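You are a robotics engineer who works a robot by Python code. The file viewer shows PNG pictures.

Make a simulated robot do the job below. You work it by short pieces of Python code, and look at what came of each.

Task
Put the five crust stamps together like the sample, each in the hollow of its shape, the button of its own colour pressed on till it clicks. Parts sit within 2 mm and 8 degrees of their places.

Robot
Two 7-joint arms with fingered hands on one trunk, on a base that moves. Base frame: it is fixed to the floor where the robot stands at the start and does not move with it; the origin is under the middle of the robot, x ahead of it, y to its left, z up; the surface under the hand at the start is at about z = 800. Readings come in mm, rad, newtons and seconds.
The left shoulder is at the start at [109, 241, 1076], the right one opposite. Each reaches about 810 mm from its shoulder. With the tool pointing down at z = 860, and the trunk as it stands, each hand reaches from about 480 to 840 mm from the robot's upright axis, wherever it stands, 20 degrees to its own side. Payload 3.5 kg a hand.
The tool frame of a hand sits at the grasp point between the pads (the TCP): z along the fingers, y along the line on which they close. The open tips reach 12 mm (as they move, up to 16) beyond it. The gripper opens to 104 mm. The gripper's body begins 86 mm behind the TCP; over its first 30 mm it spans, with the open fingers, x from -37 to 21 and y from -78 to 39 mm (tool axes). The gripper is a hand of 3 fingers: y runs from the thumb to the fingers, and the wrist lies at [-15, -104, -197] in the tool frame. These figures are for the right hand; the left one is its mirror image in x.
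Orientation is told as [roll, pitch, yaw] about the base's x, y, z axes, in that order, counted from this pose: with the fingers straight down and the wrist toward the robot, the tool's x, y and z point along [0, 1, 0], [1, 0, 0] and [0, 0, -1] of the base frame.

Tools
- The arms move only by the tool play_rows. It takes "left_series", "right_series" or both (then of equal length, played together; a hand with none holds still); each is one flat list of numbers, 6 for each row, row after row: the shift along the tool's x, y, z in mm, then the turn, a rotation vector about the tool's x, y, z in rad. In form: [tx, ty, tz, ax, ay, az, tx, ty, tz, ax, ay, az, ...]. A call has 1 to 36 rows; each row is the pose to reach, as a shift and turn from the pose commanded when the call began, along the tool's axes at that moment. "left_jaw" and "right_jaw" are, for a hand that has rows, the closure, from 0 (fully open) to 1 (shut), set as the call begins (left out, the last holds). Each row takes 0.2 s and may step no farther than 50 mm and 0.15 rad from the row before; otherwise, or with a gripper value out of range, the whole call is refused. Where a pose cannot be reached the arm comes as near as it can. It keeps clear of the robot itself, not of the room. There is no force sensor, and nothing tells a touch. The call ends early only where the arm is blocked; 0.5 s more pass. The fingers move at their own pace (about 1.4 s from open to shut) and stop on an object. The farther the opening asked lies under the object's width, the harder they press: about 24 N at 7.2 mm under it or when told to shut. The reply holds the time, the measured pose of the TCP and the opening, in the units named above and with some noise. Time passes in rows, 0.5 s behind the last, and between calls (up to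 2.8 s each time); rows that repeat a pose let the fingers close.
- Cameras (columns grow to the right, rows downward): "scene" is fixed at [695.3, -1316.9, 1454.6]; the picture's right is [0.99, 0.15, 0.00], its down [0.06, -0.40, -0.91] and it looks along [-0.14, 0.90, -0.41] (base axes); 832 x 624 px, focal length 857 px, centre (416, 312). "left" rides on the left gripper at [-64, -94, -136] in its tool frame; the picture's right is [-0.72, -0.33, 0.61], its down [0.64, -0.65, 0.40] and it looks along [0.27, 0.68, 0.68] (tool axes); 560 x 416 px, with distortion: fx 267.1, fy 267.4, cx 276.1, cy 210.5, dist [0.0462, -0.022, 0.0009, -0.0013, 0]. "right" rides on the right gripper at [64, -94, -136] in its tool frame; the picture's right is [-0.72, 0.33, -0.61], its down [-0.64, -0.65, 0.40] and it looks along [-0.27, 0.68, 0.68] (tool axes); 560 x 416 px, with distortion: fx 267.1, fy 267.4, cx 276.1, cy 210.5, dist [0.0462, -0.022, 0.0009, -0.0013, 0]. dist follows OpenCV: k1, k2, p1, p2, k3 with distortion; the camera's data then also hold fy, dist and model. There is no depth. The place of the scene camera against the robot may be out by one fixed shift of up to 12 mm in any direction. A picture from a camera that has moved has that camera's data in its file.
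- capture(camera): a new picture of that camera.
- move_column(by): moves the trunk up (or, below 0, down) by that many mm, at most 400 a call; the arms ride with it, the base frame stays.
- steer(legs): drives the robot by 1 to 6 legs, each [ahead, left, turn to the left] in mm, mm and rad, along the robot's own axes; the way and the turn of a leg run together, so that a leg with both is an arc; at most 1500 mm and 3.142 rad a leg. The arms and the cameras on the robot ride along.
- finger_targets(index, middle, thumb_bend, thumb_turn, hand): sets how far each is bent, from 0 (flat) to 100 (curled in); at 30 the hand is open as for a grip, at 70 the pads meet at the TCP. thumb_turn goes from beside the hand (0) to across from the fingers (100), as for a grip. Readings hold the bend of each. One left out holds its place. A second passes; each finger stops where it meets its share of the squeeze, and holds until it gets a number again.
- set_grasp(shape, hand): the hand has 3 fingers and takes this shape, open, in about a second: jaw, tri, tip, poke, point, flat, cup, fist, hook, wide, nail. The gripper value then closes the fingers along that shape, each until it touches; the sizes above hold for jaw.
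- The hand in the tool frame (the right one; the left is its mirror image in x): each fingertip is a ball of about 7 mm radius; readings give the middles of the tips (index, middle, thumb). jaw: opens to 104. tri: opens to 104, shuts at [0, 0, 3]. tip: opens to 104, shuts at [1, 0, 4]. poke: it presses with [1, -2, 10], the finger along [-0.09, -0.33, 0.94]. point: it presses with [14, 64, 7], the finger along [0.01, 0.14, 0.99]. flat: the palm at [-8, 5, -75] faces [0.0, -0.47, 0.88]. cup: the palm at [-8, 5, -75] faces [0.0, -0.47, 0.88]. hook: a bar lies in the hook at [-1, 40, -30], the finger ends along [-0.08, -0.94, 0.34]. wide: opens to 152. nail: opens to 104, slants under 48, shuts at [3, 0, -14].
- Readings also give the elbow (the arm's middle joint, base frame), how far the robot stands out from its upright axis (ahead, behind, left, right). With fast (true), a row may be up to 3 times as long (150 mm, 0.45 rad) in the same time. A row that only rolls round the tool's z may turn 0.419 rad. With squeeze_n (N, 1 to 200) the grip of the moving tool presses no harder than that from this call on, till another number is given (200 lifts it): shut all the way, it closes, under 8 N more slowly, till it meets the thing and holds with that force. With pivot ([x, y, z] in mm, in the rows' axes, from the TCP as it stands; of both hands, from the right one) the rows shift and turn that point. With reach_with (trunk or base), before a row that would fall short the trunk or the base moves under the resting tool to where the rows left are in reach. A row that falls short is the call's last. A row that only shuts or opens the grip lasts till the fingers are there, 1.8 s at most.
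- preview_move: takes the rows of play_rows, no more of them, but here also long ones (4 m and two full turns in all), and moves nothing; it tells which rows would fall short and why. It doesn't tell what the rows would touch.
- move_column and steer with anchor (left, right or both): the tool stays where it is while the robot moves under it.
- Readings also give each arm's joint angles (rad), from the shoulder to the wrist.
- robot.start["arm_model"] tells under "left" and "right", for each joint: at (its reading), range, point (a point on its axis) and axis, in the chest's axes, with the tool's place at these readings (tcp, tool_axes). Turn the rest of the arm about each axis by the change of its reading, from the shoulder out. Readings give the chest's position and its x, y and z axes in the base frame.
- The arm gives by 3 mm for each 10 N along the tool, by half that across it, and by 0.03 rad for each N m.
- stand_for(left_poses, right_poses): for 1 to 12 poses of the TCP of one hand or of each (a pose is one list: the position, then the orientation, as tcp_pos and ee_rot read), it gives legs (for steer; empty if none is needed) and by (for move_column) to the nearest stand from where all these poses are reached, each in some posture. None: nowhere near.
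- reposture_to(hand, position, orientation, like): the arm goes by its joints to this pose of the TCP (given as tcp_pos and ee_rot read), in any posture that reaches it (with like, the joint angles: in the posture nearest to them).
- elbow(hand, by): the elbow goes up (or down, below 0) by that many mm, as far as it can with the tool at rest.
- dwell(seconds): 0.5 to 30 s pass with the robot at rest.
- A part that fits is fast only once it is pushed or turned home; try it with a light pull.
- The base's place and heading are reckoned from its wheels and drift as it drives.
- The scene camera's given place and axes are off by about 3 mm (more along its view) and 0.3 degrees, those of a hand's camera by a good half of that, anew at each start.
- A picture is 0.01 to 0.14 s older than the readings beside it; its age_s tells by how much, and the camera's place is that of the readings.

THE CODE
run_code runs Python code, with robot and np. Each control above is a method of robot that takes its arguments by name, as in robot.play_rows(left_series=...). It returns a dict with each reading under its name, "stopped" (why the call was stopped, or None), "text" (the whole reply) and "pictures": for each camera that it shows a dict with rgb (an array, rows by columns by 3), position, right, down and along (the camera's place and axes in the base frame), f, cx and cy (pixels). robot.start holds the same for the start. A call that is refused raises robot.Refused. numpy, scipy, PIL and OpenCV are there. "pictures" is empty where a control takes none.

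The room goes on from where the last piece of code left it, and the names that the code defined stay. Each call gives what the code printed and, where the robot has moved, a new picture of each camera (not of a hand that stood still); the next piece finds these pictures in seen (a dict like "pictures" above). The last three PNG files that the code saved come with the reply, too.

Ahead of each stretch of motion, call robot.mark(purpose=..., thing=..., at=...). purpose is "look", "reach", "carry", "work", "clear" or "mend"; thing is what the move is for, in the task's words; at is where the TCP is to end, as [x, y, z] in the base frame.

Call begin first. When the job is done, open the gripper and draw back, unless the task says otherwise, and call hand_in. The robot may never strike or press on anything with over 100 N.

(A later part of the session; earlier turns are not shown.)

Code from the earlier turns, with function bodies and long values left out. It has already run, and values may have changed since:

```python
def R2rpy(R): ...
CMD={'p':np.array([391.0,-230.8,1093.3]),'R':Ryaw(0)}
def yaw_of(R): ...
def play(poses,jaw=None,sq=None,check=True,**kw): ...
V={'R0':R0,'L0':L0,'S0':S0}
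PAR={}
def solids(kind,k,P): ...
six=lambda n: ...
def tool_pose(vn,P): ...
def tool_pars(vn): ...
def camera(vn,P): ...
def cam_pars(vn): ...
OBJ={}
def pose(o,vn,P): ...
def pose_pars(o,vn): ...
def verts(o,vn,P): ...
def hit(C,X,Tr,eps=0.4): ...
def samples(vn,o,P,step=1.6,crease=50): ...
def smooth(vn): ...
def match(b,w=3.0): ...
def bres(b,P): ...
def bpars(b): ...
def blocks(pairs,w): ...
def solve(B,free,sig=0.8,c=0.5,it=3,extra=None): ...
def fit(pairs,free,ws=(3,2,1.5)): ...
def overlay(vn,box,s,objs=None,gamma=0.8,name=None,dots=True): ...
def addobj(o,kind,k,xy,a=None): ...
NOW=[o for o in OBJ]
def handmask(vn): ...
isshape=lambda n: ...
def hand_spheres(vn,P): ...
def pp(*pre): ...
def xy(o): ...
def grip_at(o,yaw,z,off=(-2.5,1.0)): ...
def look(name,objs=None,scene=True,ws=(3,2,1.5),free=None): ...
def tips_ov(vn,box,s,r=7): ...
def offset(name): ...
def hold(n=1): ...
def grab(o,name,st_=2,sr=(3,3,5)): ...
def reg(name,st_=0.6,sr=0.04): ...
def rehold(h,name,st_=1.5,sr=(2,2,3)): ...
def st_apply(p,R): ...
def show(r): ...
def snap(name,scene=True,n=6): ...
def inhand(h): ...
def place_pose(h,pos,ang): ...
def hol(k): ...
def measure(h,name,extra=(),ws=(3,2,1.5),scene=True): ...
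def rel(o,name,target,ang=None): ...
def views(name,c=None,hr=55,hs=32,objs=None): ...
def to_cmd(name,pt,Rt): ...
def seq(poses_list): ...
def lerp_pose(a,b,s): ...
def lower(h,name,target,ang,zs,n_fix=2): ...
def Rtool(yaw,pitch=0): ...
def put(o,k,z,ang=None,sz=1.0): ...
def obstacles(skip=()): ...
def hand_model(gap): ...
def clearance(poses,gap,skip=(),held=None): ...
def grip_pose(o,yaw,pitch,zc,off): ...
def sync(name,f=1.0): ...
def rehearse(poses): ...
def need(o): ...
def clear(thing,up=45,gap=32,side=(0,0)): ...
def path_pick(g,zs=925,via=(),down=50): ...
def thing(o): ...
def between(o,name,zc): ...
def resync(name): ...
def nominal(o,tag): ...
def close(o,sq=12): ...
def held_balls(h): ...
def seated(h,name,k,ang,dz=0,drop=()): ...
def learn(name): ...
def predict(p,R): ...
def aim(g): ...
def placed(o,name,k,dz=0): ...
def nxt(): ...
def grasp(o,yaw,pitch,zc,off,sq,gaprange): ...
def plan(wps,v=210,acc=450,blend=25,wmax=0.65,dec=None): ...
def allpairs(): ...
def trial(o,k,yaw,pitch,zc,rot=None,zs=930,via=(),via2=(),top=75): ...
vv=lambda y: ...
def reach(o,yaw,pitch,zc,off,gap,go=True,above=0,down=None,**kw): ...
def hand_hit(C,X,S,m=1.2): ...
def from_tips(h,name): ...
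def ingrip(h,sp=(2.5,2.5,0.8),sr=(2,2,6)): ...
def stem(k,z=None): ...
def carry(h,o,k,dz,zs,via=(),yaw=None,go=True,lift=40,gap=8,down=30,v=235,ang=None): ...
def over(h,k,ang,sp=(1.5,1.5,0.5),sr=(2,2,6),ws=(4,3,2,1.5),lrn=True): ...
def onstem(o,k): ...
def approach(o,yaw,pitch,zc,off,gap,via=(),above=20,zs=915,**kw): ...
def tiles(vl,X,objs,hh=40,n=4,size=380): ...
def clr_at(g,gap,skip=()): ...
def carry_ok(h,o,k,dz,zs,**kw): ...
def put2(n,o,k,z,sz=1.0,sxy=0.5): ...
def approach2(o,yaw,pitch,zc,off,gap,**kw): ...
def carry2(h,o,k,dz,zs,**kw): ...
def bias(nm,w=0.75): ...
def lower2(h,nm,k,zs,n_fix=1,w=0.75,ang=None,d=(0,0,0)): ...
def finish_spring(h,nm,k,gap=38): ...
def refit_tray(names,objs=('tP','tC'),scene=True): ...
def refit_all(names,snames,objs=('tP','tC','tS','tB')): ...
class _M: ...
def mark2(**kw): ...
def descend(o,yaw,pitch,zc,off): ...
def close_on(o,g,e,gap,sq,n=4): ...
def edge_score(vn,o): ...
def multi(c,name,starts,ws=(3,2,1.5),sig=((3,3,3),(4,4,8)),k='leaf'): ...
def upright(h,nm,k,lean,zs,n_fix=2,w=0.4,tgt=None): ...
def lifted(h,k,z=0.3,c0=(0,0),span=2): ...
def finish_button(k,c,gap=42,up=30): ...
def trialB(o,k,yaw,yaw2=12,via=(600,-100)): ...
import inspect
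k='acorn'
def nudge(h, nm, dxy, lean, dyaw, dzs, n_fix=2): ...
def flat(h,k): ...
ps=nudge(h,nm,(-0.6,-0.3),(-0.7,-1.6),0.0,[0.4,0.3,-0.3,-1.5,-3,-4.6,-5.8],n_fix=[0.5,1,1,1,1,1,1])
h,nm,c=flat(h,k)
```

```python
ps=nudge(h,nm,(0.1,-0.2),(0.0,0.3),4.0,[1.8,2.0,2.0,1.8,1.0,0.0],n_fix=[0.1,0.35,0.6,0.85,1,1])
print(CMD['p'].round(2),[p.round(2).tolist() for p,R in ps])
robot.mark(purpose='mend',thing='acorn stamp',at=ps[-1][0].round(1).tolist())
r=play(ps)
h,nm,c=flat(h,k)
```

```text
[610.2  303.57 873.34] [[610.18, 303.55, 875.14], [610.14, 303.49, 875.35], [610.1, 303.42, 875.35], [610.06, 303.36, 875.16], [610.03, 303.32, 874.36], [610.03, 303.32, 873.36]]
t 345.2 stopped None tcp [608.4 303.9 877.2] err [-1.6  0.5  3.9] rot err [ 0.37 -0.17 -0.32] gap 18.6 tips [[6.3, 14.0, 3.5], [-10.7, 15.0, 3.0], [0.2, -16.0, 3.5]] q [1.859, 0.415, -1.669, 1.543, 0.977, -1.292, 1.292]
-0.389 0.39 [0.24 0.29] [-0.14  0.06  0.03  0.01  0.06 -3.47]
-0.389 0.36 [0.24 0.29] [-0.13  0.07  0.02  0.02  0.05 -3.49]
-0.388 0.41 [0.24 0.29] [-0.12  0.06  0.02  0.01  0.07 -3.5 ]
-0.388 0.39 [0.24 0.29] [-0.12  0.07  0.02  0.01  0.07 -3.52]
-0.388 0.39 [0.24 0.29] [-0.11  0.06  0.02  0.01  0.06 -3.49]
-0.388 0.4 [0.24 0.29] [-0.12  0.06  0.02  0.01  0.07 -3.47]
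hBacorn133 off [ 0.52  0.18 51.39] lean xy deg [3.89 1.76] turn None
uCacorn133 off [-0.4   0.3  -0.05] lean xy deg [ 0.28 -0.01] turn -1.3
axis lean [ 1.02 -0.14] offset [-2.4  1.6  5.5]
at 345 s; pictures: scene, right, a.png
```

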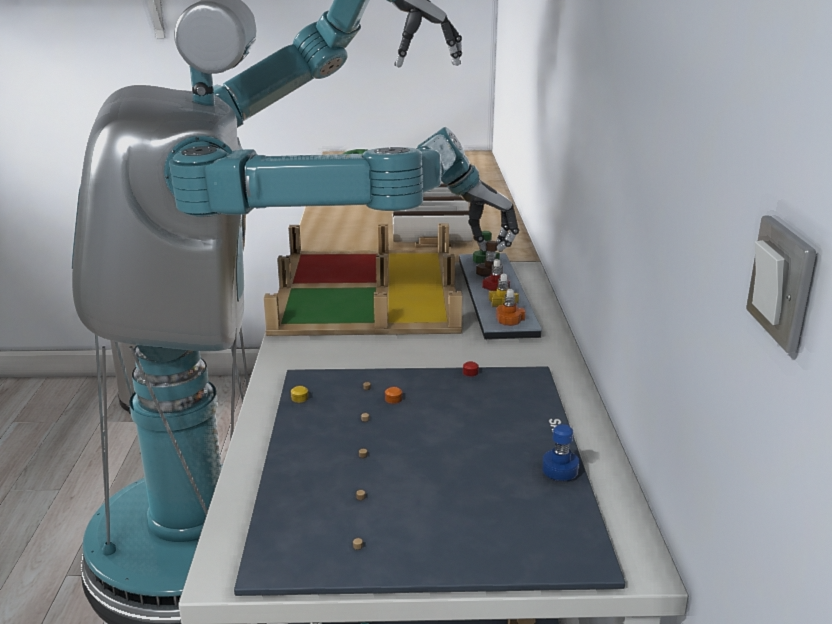

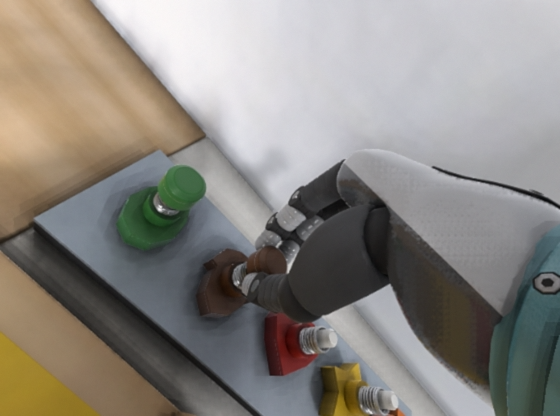

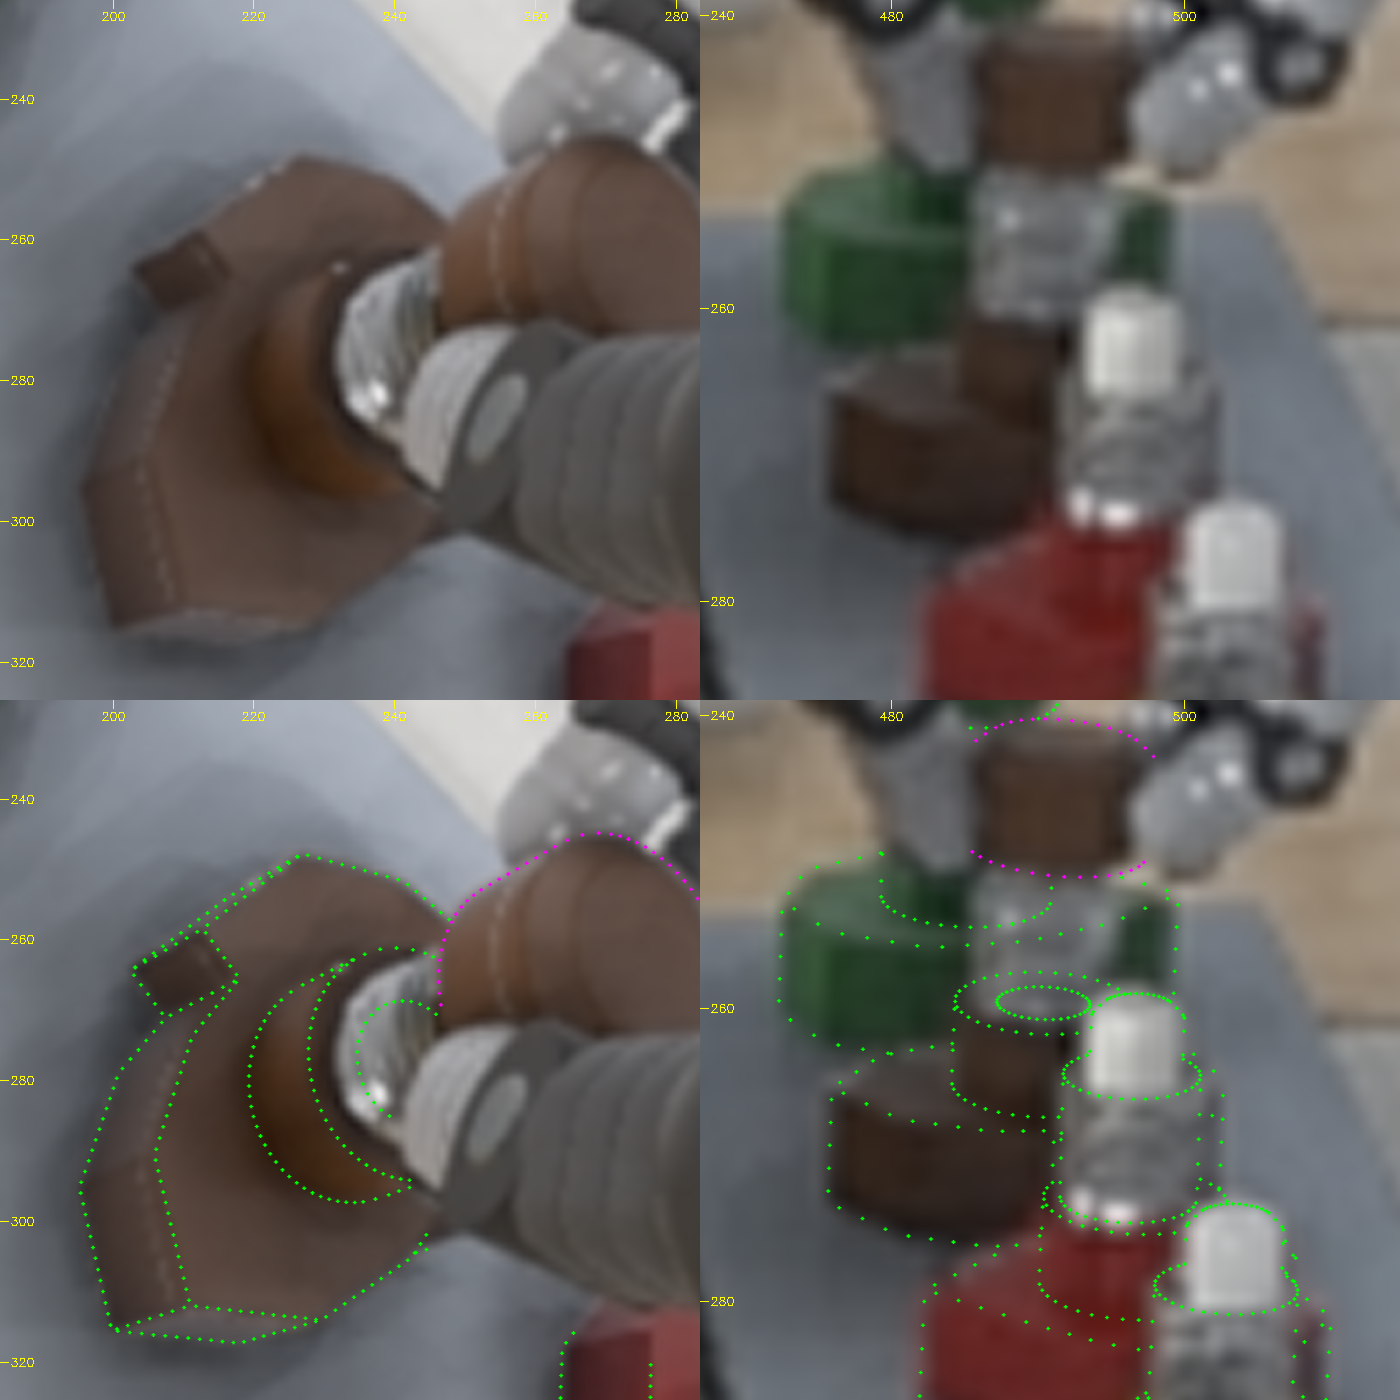

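```python
ps=nudge(h,nm,(-0.3,0.0),(0.3,0.0),4.0,[3.5,6.3,7.2,7.3,7.3],n_fix=[0,0,0.3,0.7,1])
print(CMD['p'].round(2),[p.round(2).tolist() for p,R in ps])
robot.mark(purpose='mend',thing='acorn stamp',at=ps[-1][0].round(1).tolist())
r=play(ps)
h,nm,c=flat(h,k)
def intool(ns):
    for n in ns:
        t,Rt=tool_pose('R'+n,PAR);pc,Rc=pose('uC'+k+n,None,PAR);pb=pose('hB'+k+n,'R'+n,PAR)[0]
        a=(pc-pb);a=a/np.linalg.norm(a)*50
        print(n,'tool rpy',np.degrees(R2rpy(Rt)).round(2),'cmd',np.degrees(R2rpy(V['R'+n]['cmd'][1])).round(2),'button in tool',(Rt.T@(pb-t)).round(2),'foot in tool',(Rt.T@(pb+a-t)).round(2),'cutter yaw in tool',round(np.degrees(np.arctan2(*(Rt.T@Rc[:,0])[[1,0]])),2))
intool(['131','132','133',nm])
```

```text
[610.03 303.32 873.36] [[610.03, 303.32, 876.86], [610.03, 303.32, 879.66], [609.85, 303.32, 880.56], [609.61, 303.3, 880.66], [609.43, 303.29, 880.66]]
t 346.4 stopped None tcp [606.1 303.7 882.3] err [-3.3  0.4  1.7] rot err [-0.18  0.23 -0.14] gap 18.0 tips [[6.4, 15.5, 4.0], [-10.3, 15.7, 4.0], [0.2, -16.0, 3.5]] q [1.861, 0.436, -1.658, 1.559, 0.995, -1.257, 1.213]
-0.366 0.39 [0.23 0.27] [-0.12 -0.15  0.02  0.01  0.07  0.63]
-0.365 0.39 [0.23 0.27] [-0.11 -0.14  0.03  0.    0.09  0.74]
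-0.365 0.4 [0.23 0.27] [-0.16 -0.15  0.03  0.01  0.09  0.73]
-0.365 0.4 [0.23 0.27] [-0.16 -0.13  0.03  0.02  0.1   0.73]
-0.365 0.39 [0.23 0.27] [-0.16 -0.14  0.03  0.    0.1   0.75]
-0.365 0.4 [0.23 0.27] [-0.16 -0.13  0.03  0.01  0.1   0.77]
hBacorn134 off [-0.47 -0.19 54.57] lean xy deg [3.62 2.5 ] turn None
uCacorn134 off [-0.38  0.09 -0.06] lean xy deg [ 0.3  -0.01] turn 2.79
axis lean [-0.09 -0.3 ] offset [-2.8  1.4  1.9]
131 tool rpy [-0.39 -1.72 16.08] cmd [-0.45 -1.48 16.02] button in tool [-3.15 -1.21 10.4 ] foot in tool [-1.84 -1.55 60.39] cutter yaw in tool 96.35
132 tool rpy [-1.89 -0.56 16.02] cmd [-1.8  -0.36 16.04] button in tool [-3.38 -1.28  9.08] foot in tool [-2.05 -2.2  59.05] cutter yaw in tool 95.58
133 tool rpy [-1.48 -0.76 19.72] cmd [-1.51 -0.45 20.03] button in tool [-3.26 -1.04  9.07] foot in tool [-1.56 -2.5  59.02] cutter yaw in tool 98.51
134 tool rpy [-1.69 -0.47 23.98] cmd [-1.61 -0.73 24.04] button in tool [-3.24 -1.3   9.68] foot in tool [-1.56 -1.54 59.66] cutter yaw in tool 98.68
at 346 s; pictures: scene, right, a.png
```

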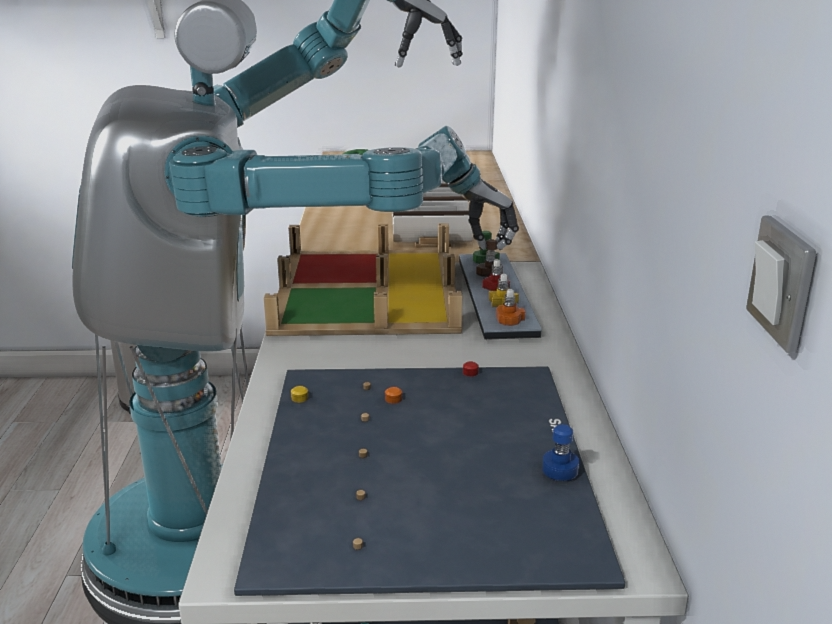

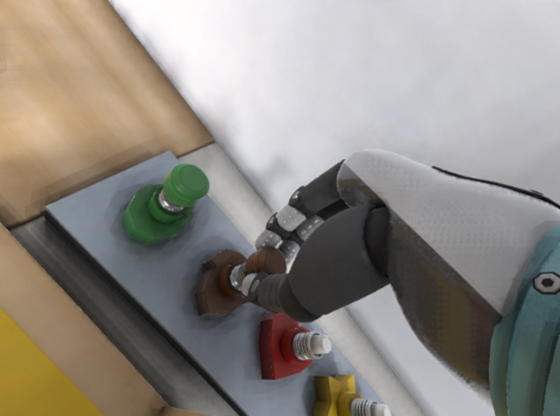

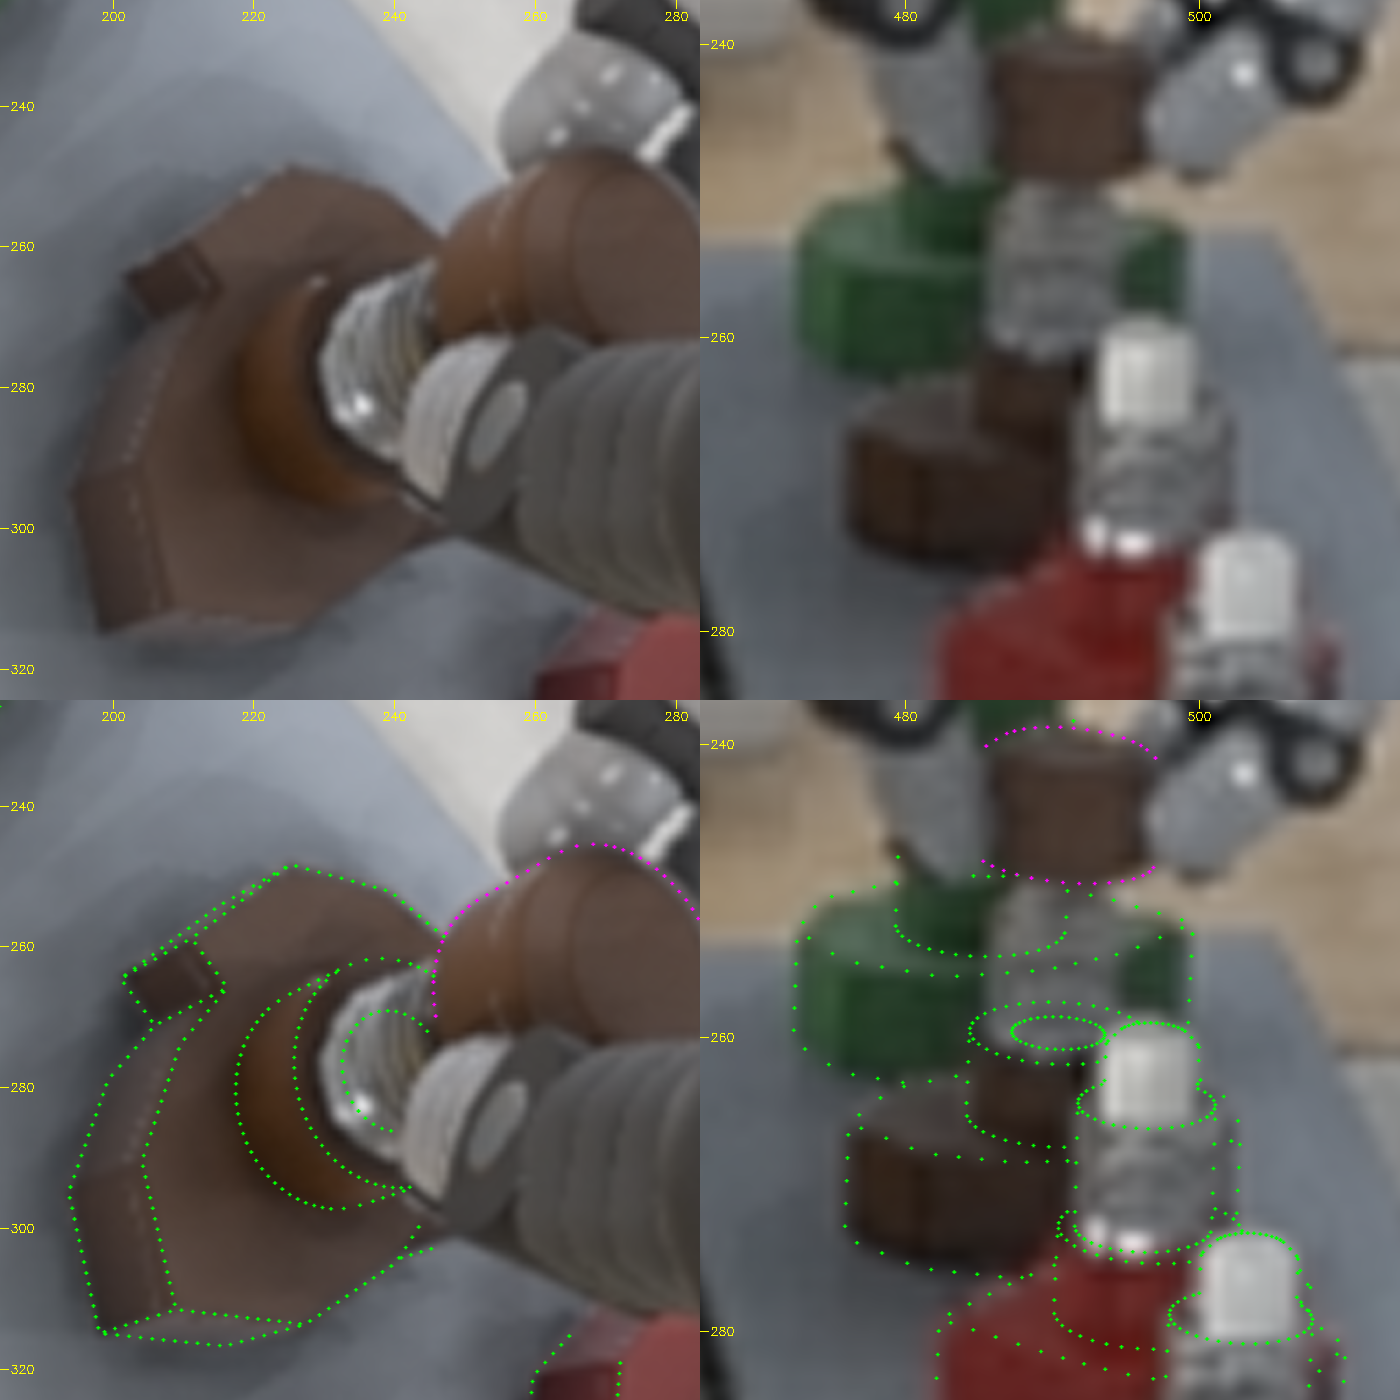

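```python
ps=nudge(h,nm,(0.45,0.8),(0.0,-0.2),-11.5,[-0.2,-0.6,-1.1,-1.6,-2.0],n_fix=[0.15,0.42,0.7,0.92,1])
print(CMD['p'].round(2),[p.round(2).tolist() for p,R in ps])
robot.mark(purpose='mend',thing='acorn stamp',at=ps[-1][0].round(1).tolist())
r=play(ps)
h,nm,c=flat(h,k)
intool(['133','134',nm])
```

```text
[609.43 303.29 880.66] [[609.61, 303.42, 880.46], [609.94, 303.65, 880.05], [610.28, 303.88, 879.55], [610.54, 304.05, 879.05], [610.64, 304.11, 878.64]]
t 347.7 stopped None tcp [607.6 304.2 877.8] err [-3.   0.1 -0.8] rot err [-0.13  0.06 -0.1 ] gap 18.1 tips [[6.4, 15.5, 4.0], [-10.3, 15.7, 4.0], [0.2, -16.0, 3.5]] q [1.854, 0.37, -1.66, 1.511, 0.96, -1.389, 1.396]
-0.424 0.36 [0.27 0.3 ] [ 0.42 -0.14 -0.02 -0.13  0.03 -2.77]
-0.424 0.35 [0.27 0.3 ] [ 0.4  -0.11 -0.01 -0.11  0.05 -2.59]
-0.423 0.36 [0.27 0.3 ] [ 0.41 -0.09 -0.01 -0.1   0.06 -2.53]
-0.423 0.37 [0.27 0.3 ] [ 0.41 -0.1  -0.02 -0.11  0.04 -2.55]
-0.423 0.34 [0.27 0.3 ] [ 0.41 -0.14 -0.01 -0.12  0.03 -2.78]
-0.423 0.36 [0.27 0.3 ] [ 0.41 -0.13 -0.02 -0.12  0.03 -2.74]
hBacorn135 off [ 0.37  0.08 51.45] lean xy deg [3.53 2.07] turn None
uCacorn135 off [ 0.16  0.1  -0.1 ] lean xy deg [0.26 0.13] turn -0.61
axis lean [ 0.23 -0.02] offset [-2.6  1.1  0.8]
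133 tool rpy [-1.48 -0.76 19.72] cmd [-1.51 -0.45 20.03] button in tool [-3.26 -1.04  9.07] foot in tool [-1.56 -2.5  59.02] cutter yaw in tool 98.51
134 tool rpy [-1.69 -0.47 23.98] cmd [-1.61 -0.73 24.04] button in tool [-3.24 -1.3   9.68] foot in tool [-1.56 -1.54 59.66] cutter yaw in tool 98.68
135 tool rpy [-2.06 -0.78 12.58] cmd [-1.79 -0.65 12.54] button in tool [-3.49 -1.22  9.68] foot in tool [-1.64 -2.09 59.64] cutter yaw in tool 90.67
at 348 s; pictures: scene, right, a.png
```

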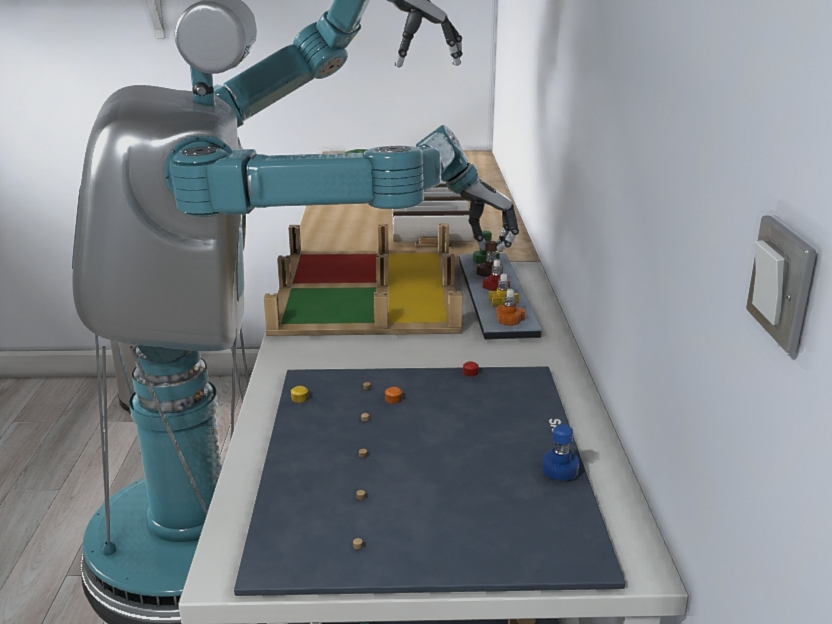

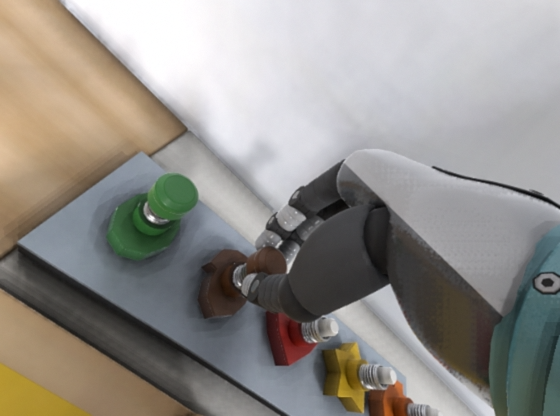

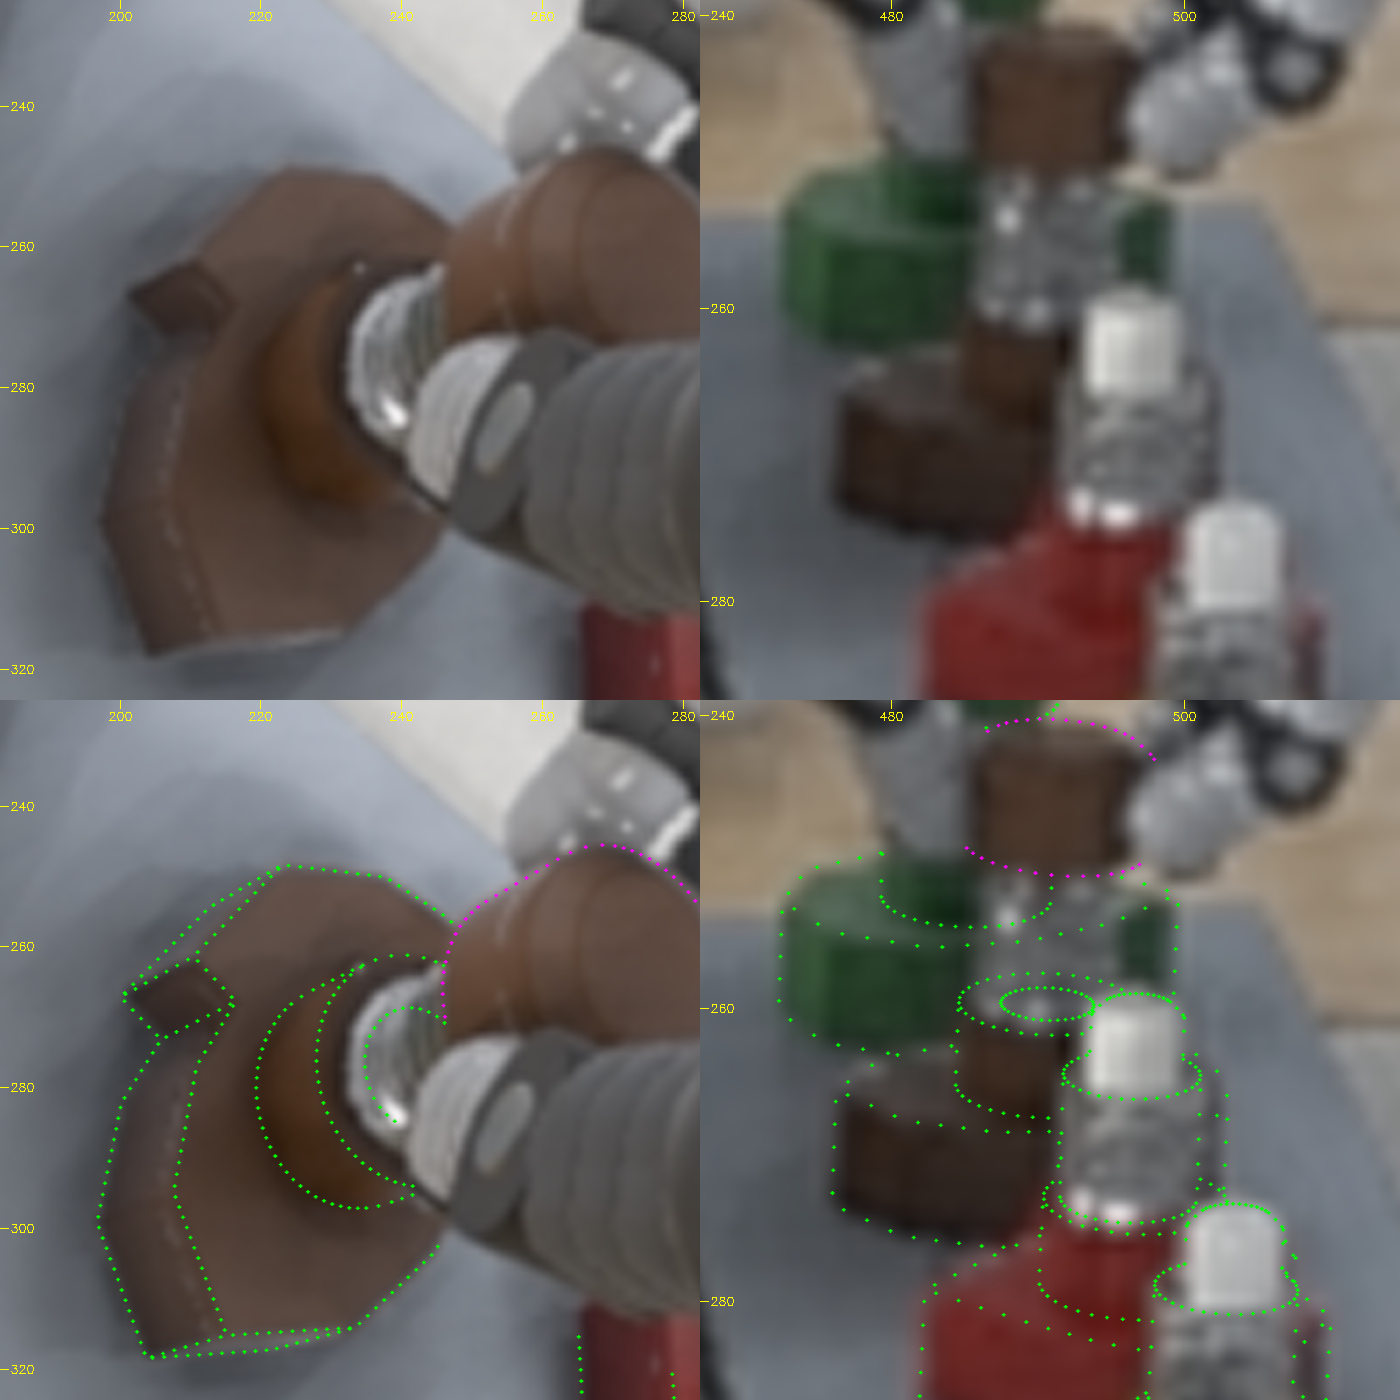

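```python
ps=nudge(h,nm,(-0.15,0.05),(0.1,0.0),4.5,[0.7,0.7,0.3,-0.7,-1.8,-3.0,-4.3,-5.2],n_fix=[0.3,0.75,1,1,1,1,1,1])
print(CMD['p'].round(2),[p.round(2).tolist() for p,R in ps])
robot.mark(purpose='mend',thing='acorn stamp',at=ps[-1][0].round(1).tolist())
r=play(ps)
h,nm,c=flat(h,k)
intool(['134','135',nm])
```

```text
[610.64 304.11 878.64] [[610.5, 304.13, 879.34], [610.28, 304.15, 879.34], [610.16, 304.16, 878.94], [610.16, 304.16, 877.94], [610.16, 304.16, 876.84], [610.16, 304.16, 875.64], [610.16, 304.16, 874.34], [610.16, 304.16, 873.44]]
t 349.4 stopped None tcp [607.2 304.  874.5] err [-2.9 -0.2  1.1] rot err [ 0.07  0.03 -0.02] gap 18.2 tips [[6.4, 15.5, 4.0], [-10.3, 15.7, 4.0], [0.2, -16.0, 3.5]] q [1.866, 0.4, -1.681, 1.543, 0.97, -1.323, 1.344]
-0.388 0.44 [0.26 0.26] [ 0.81 -0.09 -0.01 -0.02  0.07 -3.26]
-0.388 0.46 [0.26 0.26] [ 0.81 -0.09 -0.   -0.03  0.07 -3.28]
-0.388 0.42 [0.26 0.26] [ 0.79 -0.08 -0.   -0.02  0.07 -3.24]
-0.388 0.43 [0.26 0.26] [ 0.8  -0.08 -0.01 -0.02  0.06 -3.24]
-0.388 0.44 [0.26 0.26] [ 0.8  -0.1  -0.   -0.02  0.07 -3.28]
-0.387 0.43 [0.26 0.26] [ 0.8  -0.09  0.   -0.02  0.07 -3.27]
hBacorn136 off [-0.51 -0.27 47.61] lean xy deg [2.46 3.07] turn None
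uCacorn136 off [ 0.55  0.16 -0.09] lean xy deg [0.29 0.02] turn -1.1
axis lean [-1.27 -0.51] offset [-3.2  0.4  2.2]
134 tool rpy [-1.69 -0.47 23.98] cmd [-1.61 -0.73 24.04] button in tool [-3.24 -1.3   9.68] foot in tool [-1.56 -1.54 59.66] cutter yaw in tool 98.68
135 tool rpy [-2.06 -0.78 12.58] cmd [-1.79 -0.65 12.54] button in tool [-3.49 -1.22  9.68] foot in tool [-1.64 -2.09 59.64] cutter yaw in tool 90.67
136 tool rpy [-1.88 -0.85 17.09] cmd [-1.82 -0.75 17.04] button in tool [-3.25 -1.32  9.67] foot in tool [-1.51 -0.87 59.63] cutter yaw in tool 95.66
at 349 s; pictures: scene, right, a.png
```

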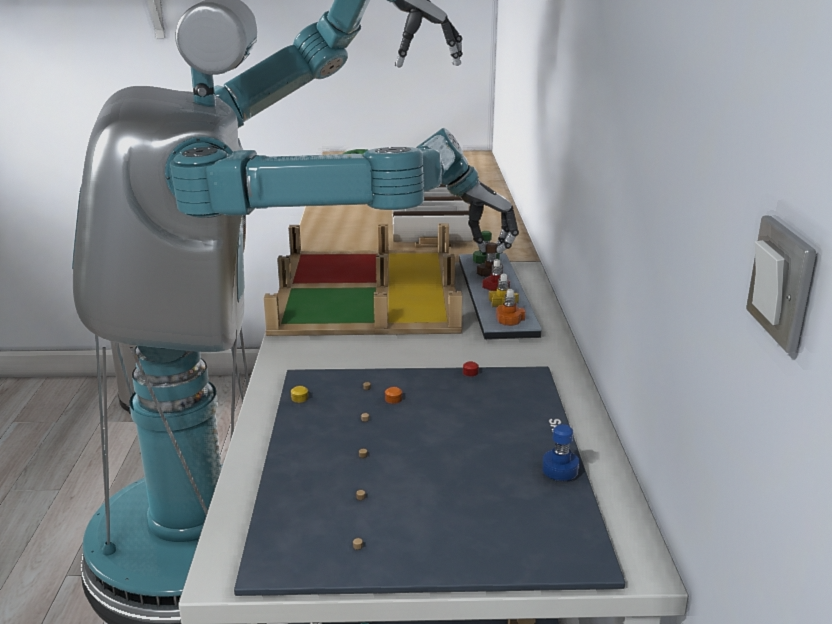

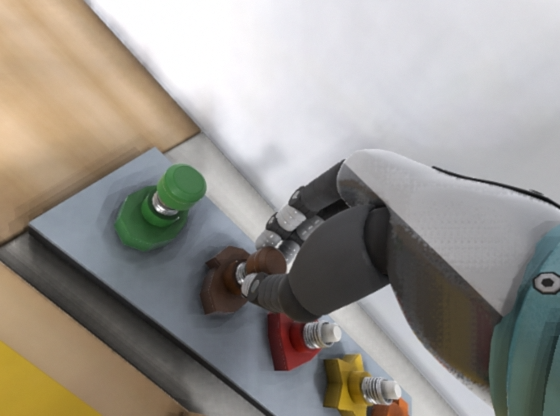

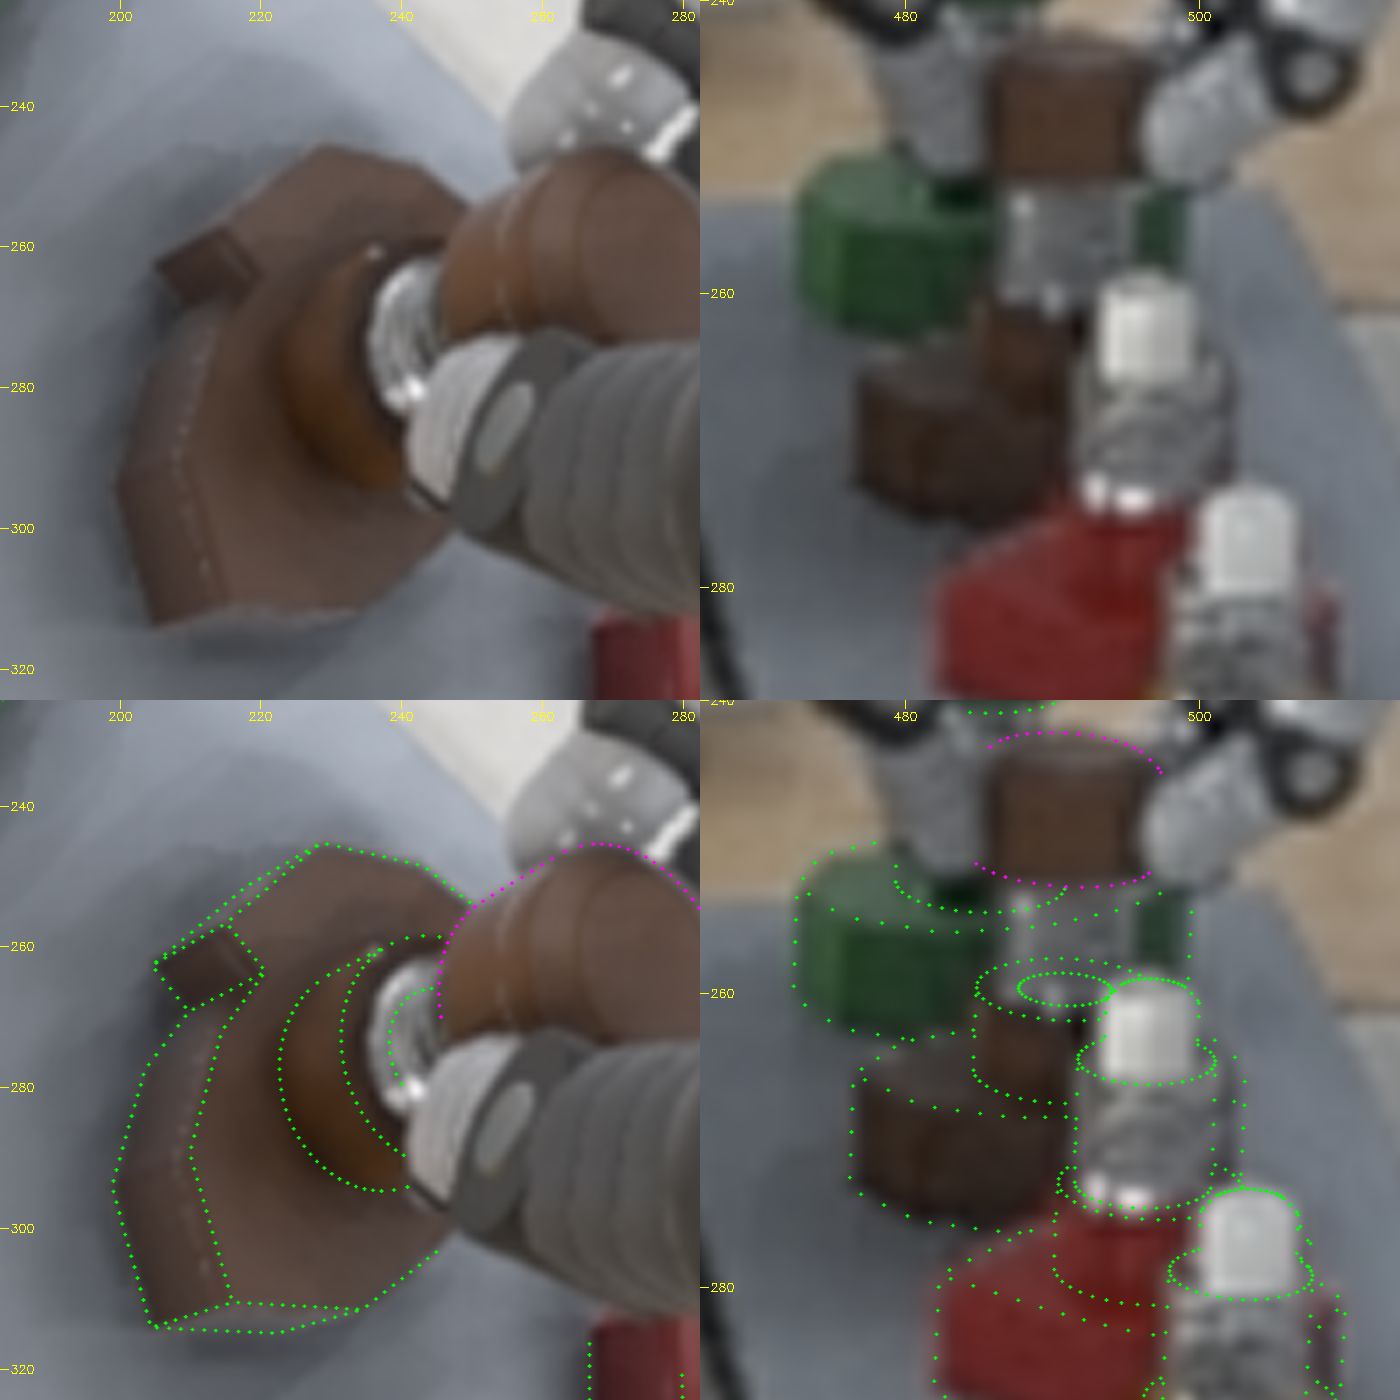

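```python
finish_button(k,c)
```

```text
t 351.8 stopped None tcp [605.7 304.6 904.1] err [-4.4  0.4  0.7] rot err [0.18 0.07 0.1 ] gap 40.7 tips [[5.7, 27.8, 4.4], [-11.3, 28.0, 3.6], [-0.8, -27.7, 2.7]] q [1.908, 0.4, -1.642, 1.543, 1.014, -1.368, 1.312]
fit 0.39 tool [605.5 305.7 905.3] minus cmd [-4.7  1.5  1.9] rpy [-1.76 -0.87 17.11]
{'v137:x': 1.08, 'v137:y': 0.86, 'v137:z': 0.92, 'v137:rx': -0.0, 'v137:ry': -0.0, 'v137:rz': -0.01}
0.38
tCacorn off [0.46 0.08 0.04] lean xy deg [0.26 0.03] turn -1.0
tSacorn off [ 0.54  0.1  29.11] lean xy deg [0.1  0.25] turn -12.48
tBacorn off [ 0.25 -0.17 46.48] lean xy deg [-0.18 -0.35] turn -12.48
offset [-4.7  1.5  1.9] predicted [-2.9  0.4  1.7]
at 352 s; pictures: scene, right, a.png
```

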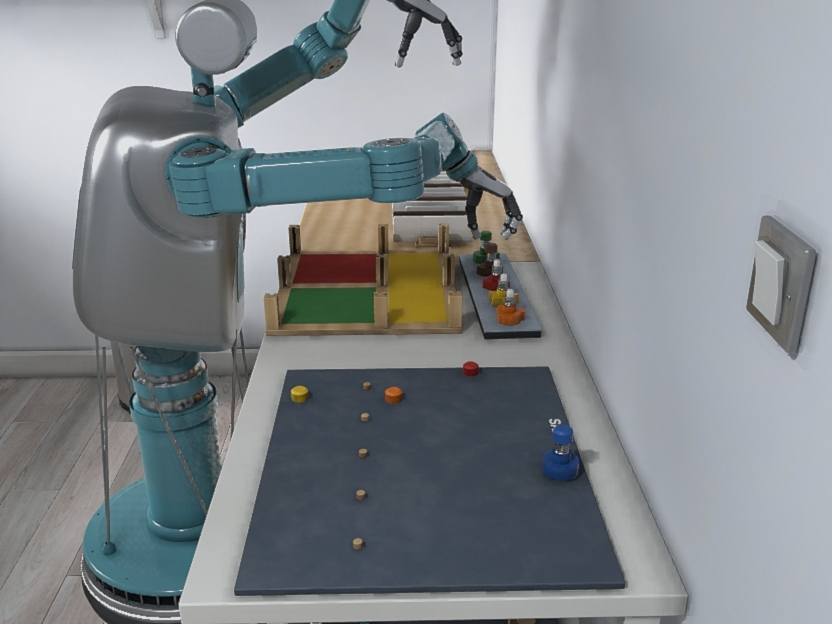

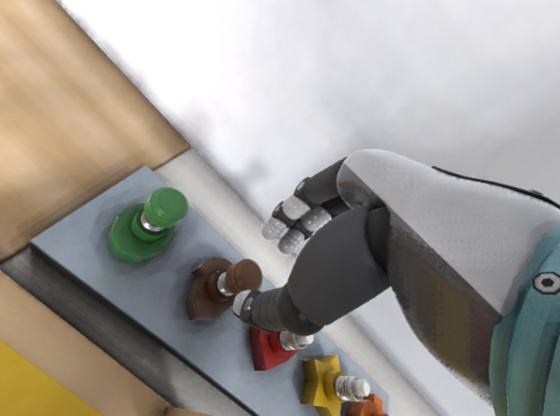

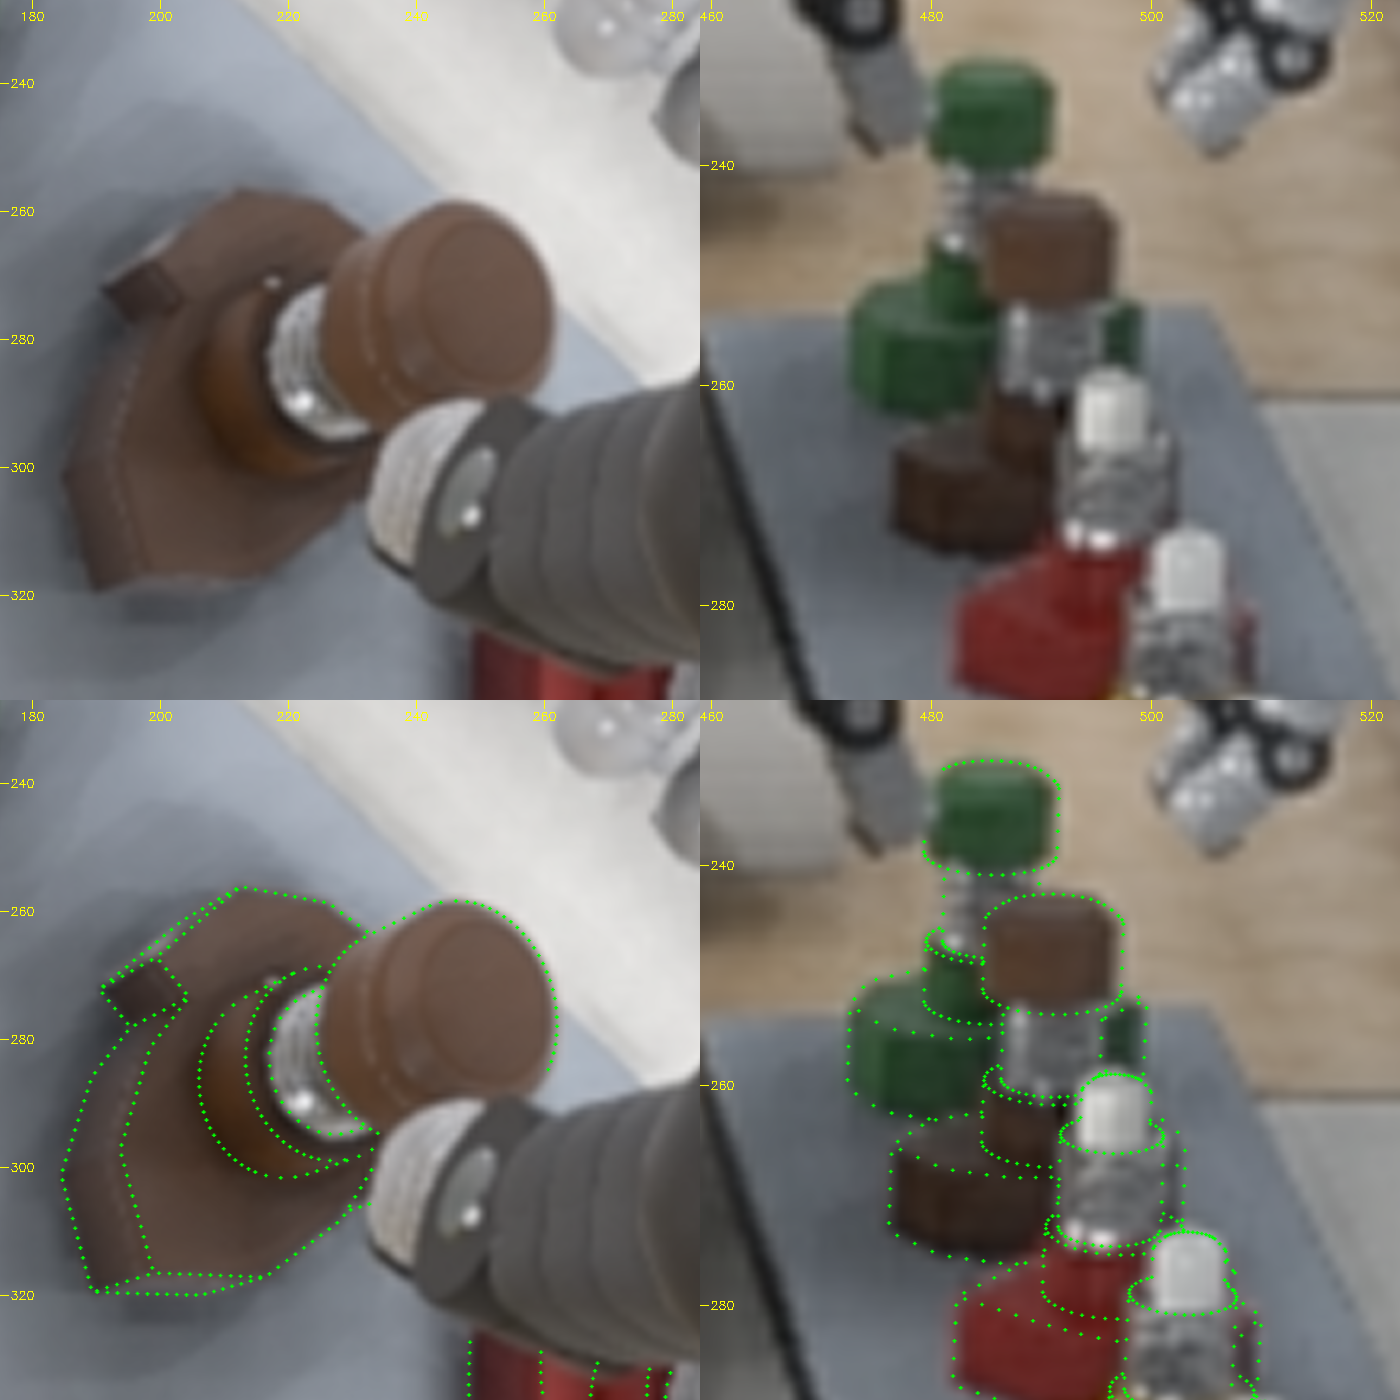

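```python
k='heart';o='Bheart'
print(NOW)
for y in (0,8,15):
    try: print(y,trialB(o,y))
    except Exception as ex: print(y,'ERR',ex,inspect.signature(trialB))
```

```text
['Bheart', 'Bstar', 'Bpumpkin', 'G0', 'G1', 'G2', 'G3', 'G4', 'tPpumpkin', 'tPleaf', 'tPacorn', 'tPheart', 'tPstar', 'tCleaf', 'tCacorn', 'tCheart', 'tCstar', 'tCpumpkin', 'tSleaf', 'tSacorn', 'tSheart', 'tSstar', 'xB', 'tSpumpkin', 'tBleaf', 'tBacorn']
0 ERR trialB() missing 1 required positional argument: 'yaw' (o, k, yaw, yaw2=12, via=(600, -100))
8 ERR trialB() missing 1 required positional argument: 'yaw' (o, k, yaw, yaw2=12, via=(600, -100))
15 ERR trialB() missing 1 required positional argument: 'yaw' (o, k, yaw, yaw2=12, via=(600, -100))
at 352 s; pictures: none, as the robot has not moved
```

```python
for y in (0,8,15): print(y,trialB(o,k,y,via=None))
print(CMD['p'],yaw_of(CMD['R']),xy(o))
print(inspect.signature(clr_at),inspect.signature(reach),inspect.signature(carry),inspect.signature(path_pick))
print(sorted([(n,PAR[n]) for n in PAR if n.startswith('xB')]),OBJ['xB'])
```

```text
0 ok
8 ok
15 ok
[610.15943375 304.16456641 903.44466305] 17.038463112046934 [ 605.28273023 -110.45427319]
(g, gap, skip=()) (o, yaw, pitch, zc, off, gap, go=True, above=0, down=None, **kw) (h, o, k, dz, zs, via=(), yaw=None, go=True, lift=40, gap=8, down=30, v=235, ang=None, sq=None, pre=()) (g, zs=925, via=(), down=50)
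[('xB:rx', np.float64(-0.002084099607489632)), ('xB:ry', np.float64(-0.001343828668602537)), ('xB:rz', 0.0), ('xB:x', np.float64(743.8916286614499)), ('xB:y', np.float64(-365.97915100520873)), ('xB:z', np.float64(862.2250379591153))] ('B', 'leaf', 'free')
at 352 s; pictures: scene
```

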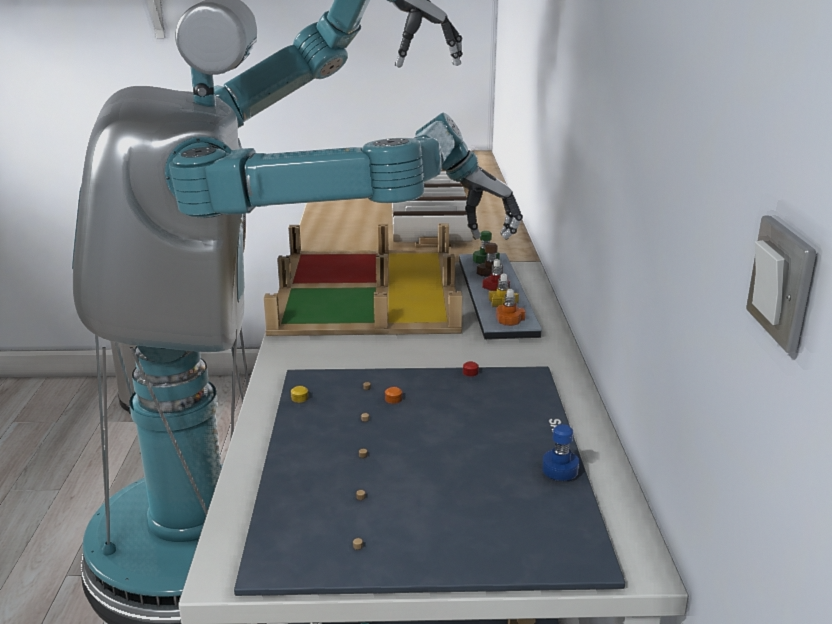

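```python
r=approach2(o,10,-2,9.0,(-0.7,0),42,above=20,zs=915)
```

```text
17 [('Bheart', 14), ('tBacorn', 18), ('frame', 25), ('tPacorn', 26)]
t 355.5 stopped None tcp [ 604.7 -109.2  842. ] err [-3.2  0.7 -0.4] rot err [-0.05  0.17  0.2 ] gap 40.7 tips [[5.7, 27.8, 4.4], [-11.3, 28.0, 3.6], [-0.8, -27.7, 2.7]] q [1.808, 1.67, -1.719, 2.065, 1.014, -0.913, 0.82]
fit 0.36 tool [ 604.6 -109.   843.4] minus cmd [-3.3  1.   1.1] rpy [-0.21 -1.93 10.14]
{'v138:x': 0.64, 'v138:y': 0.36, 'v138:z': 0.72, 'v138:rx': 0.02, 'v138:ry': -0.01, 'v138:rz': -0.01}
moved [-0.01  0.01]
{'Bheart:x': 605.27, 'Bheart:y': -110.44}
at 356 s; pictures: scene, right, a.png
```

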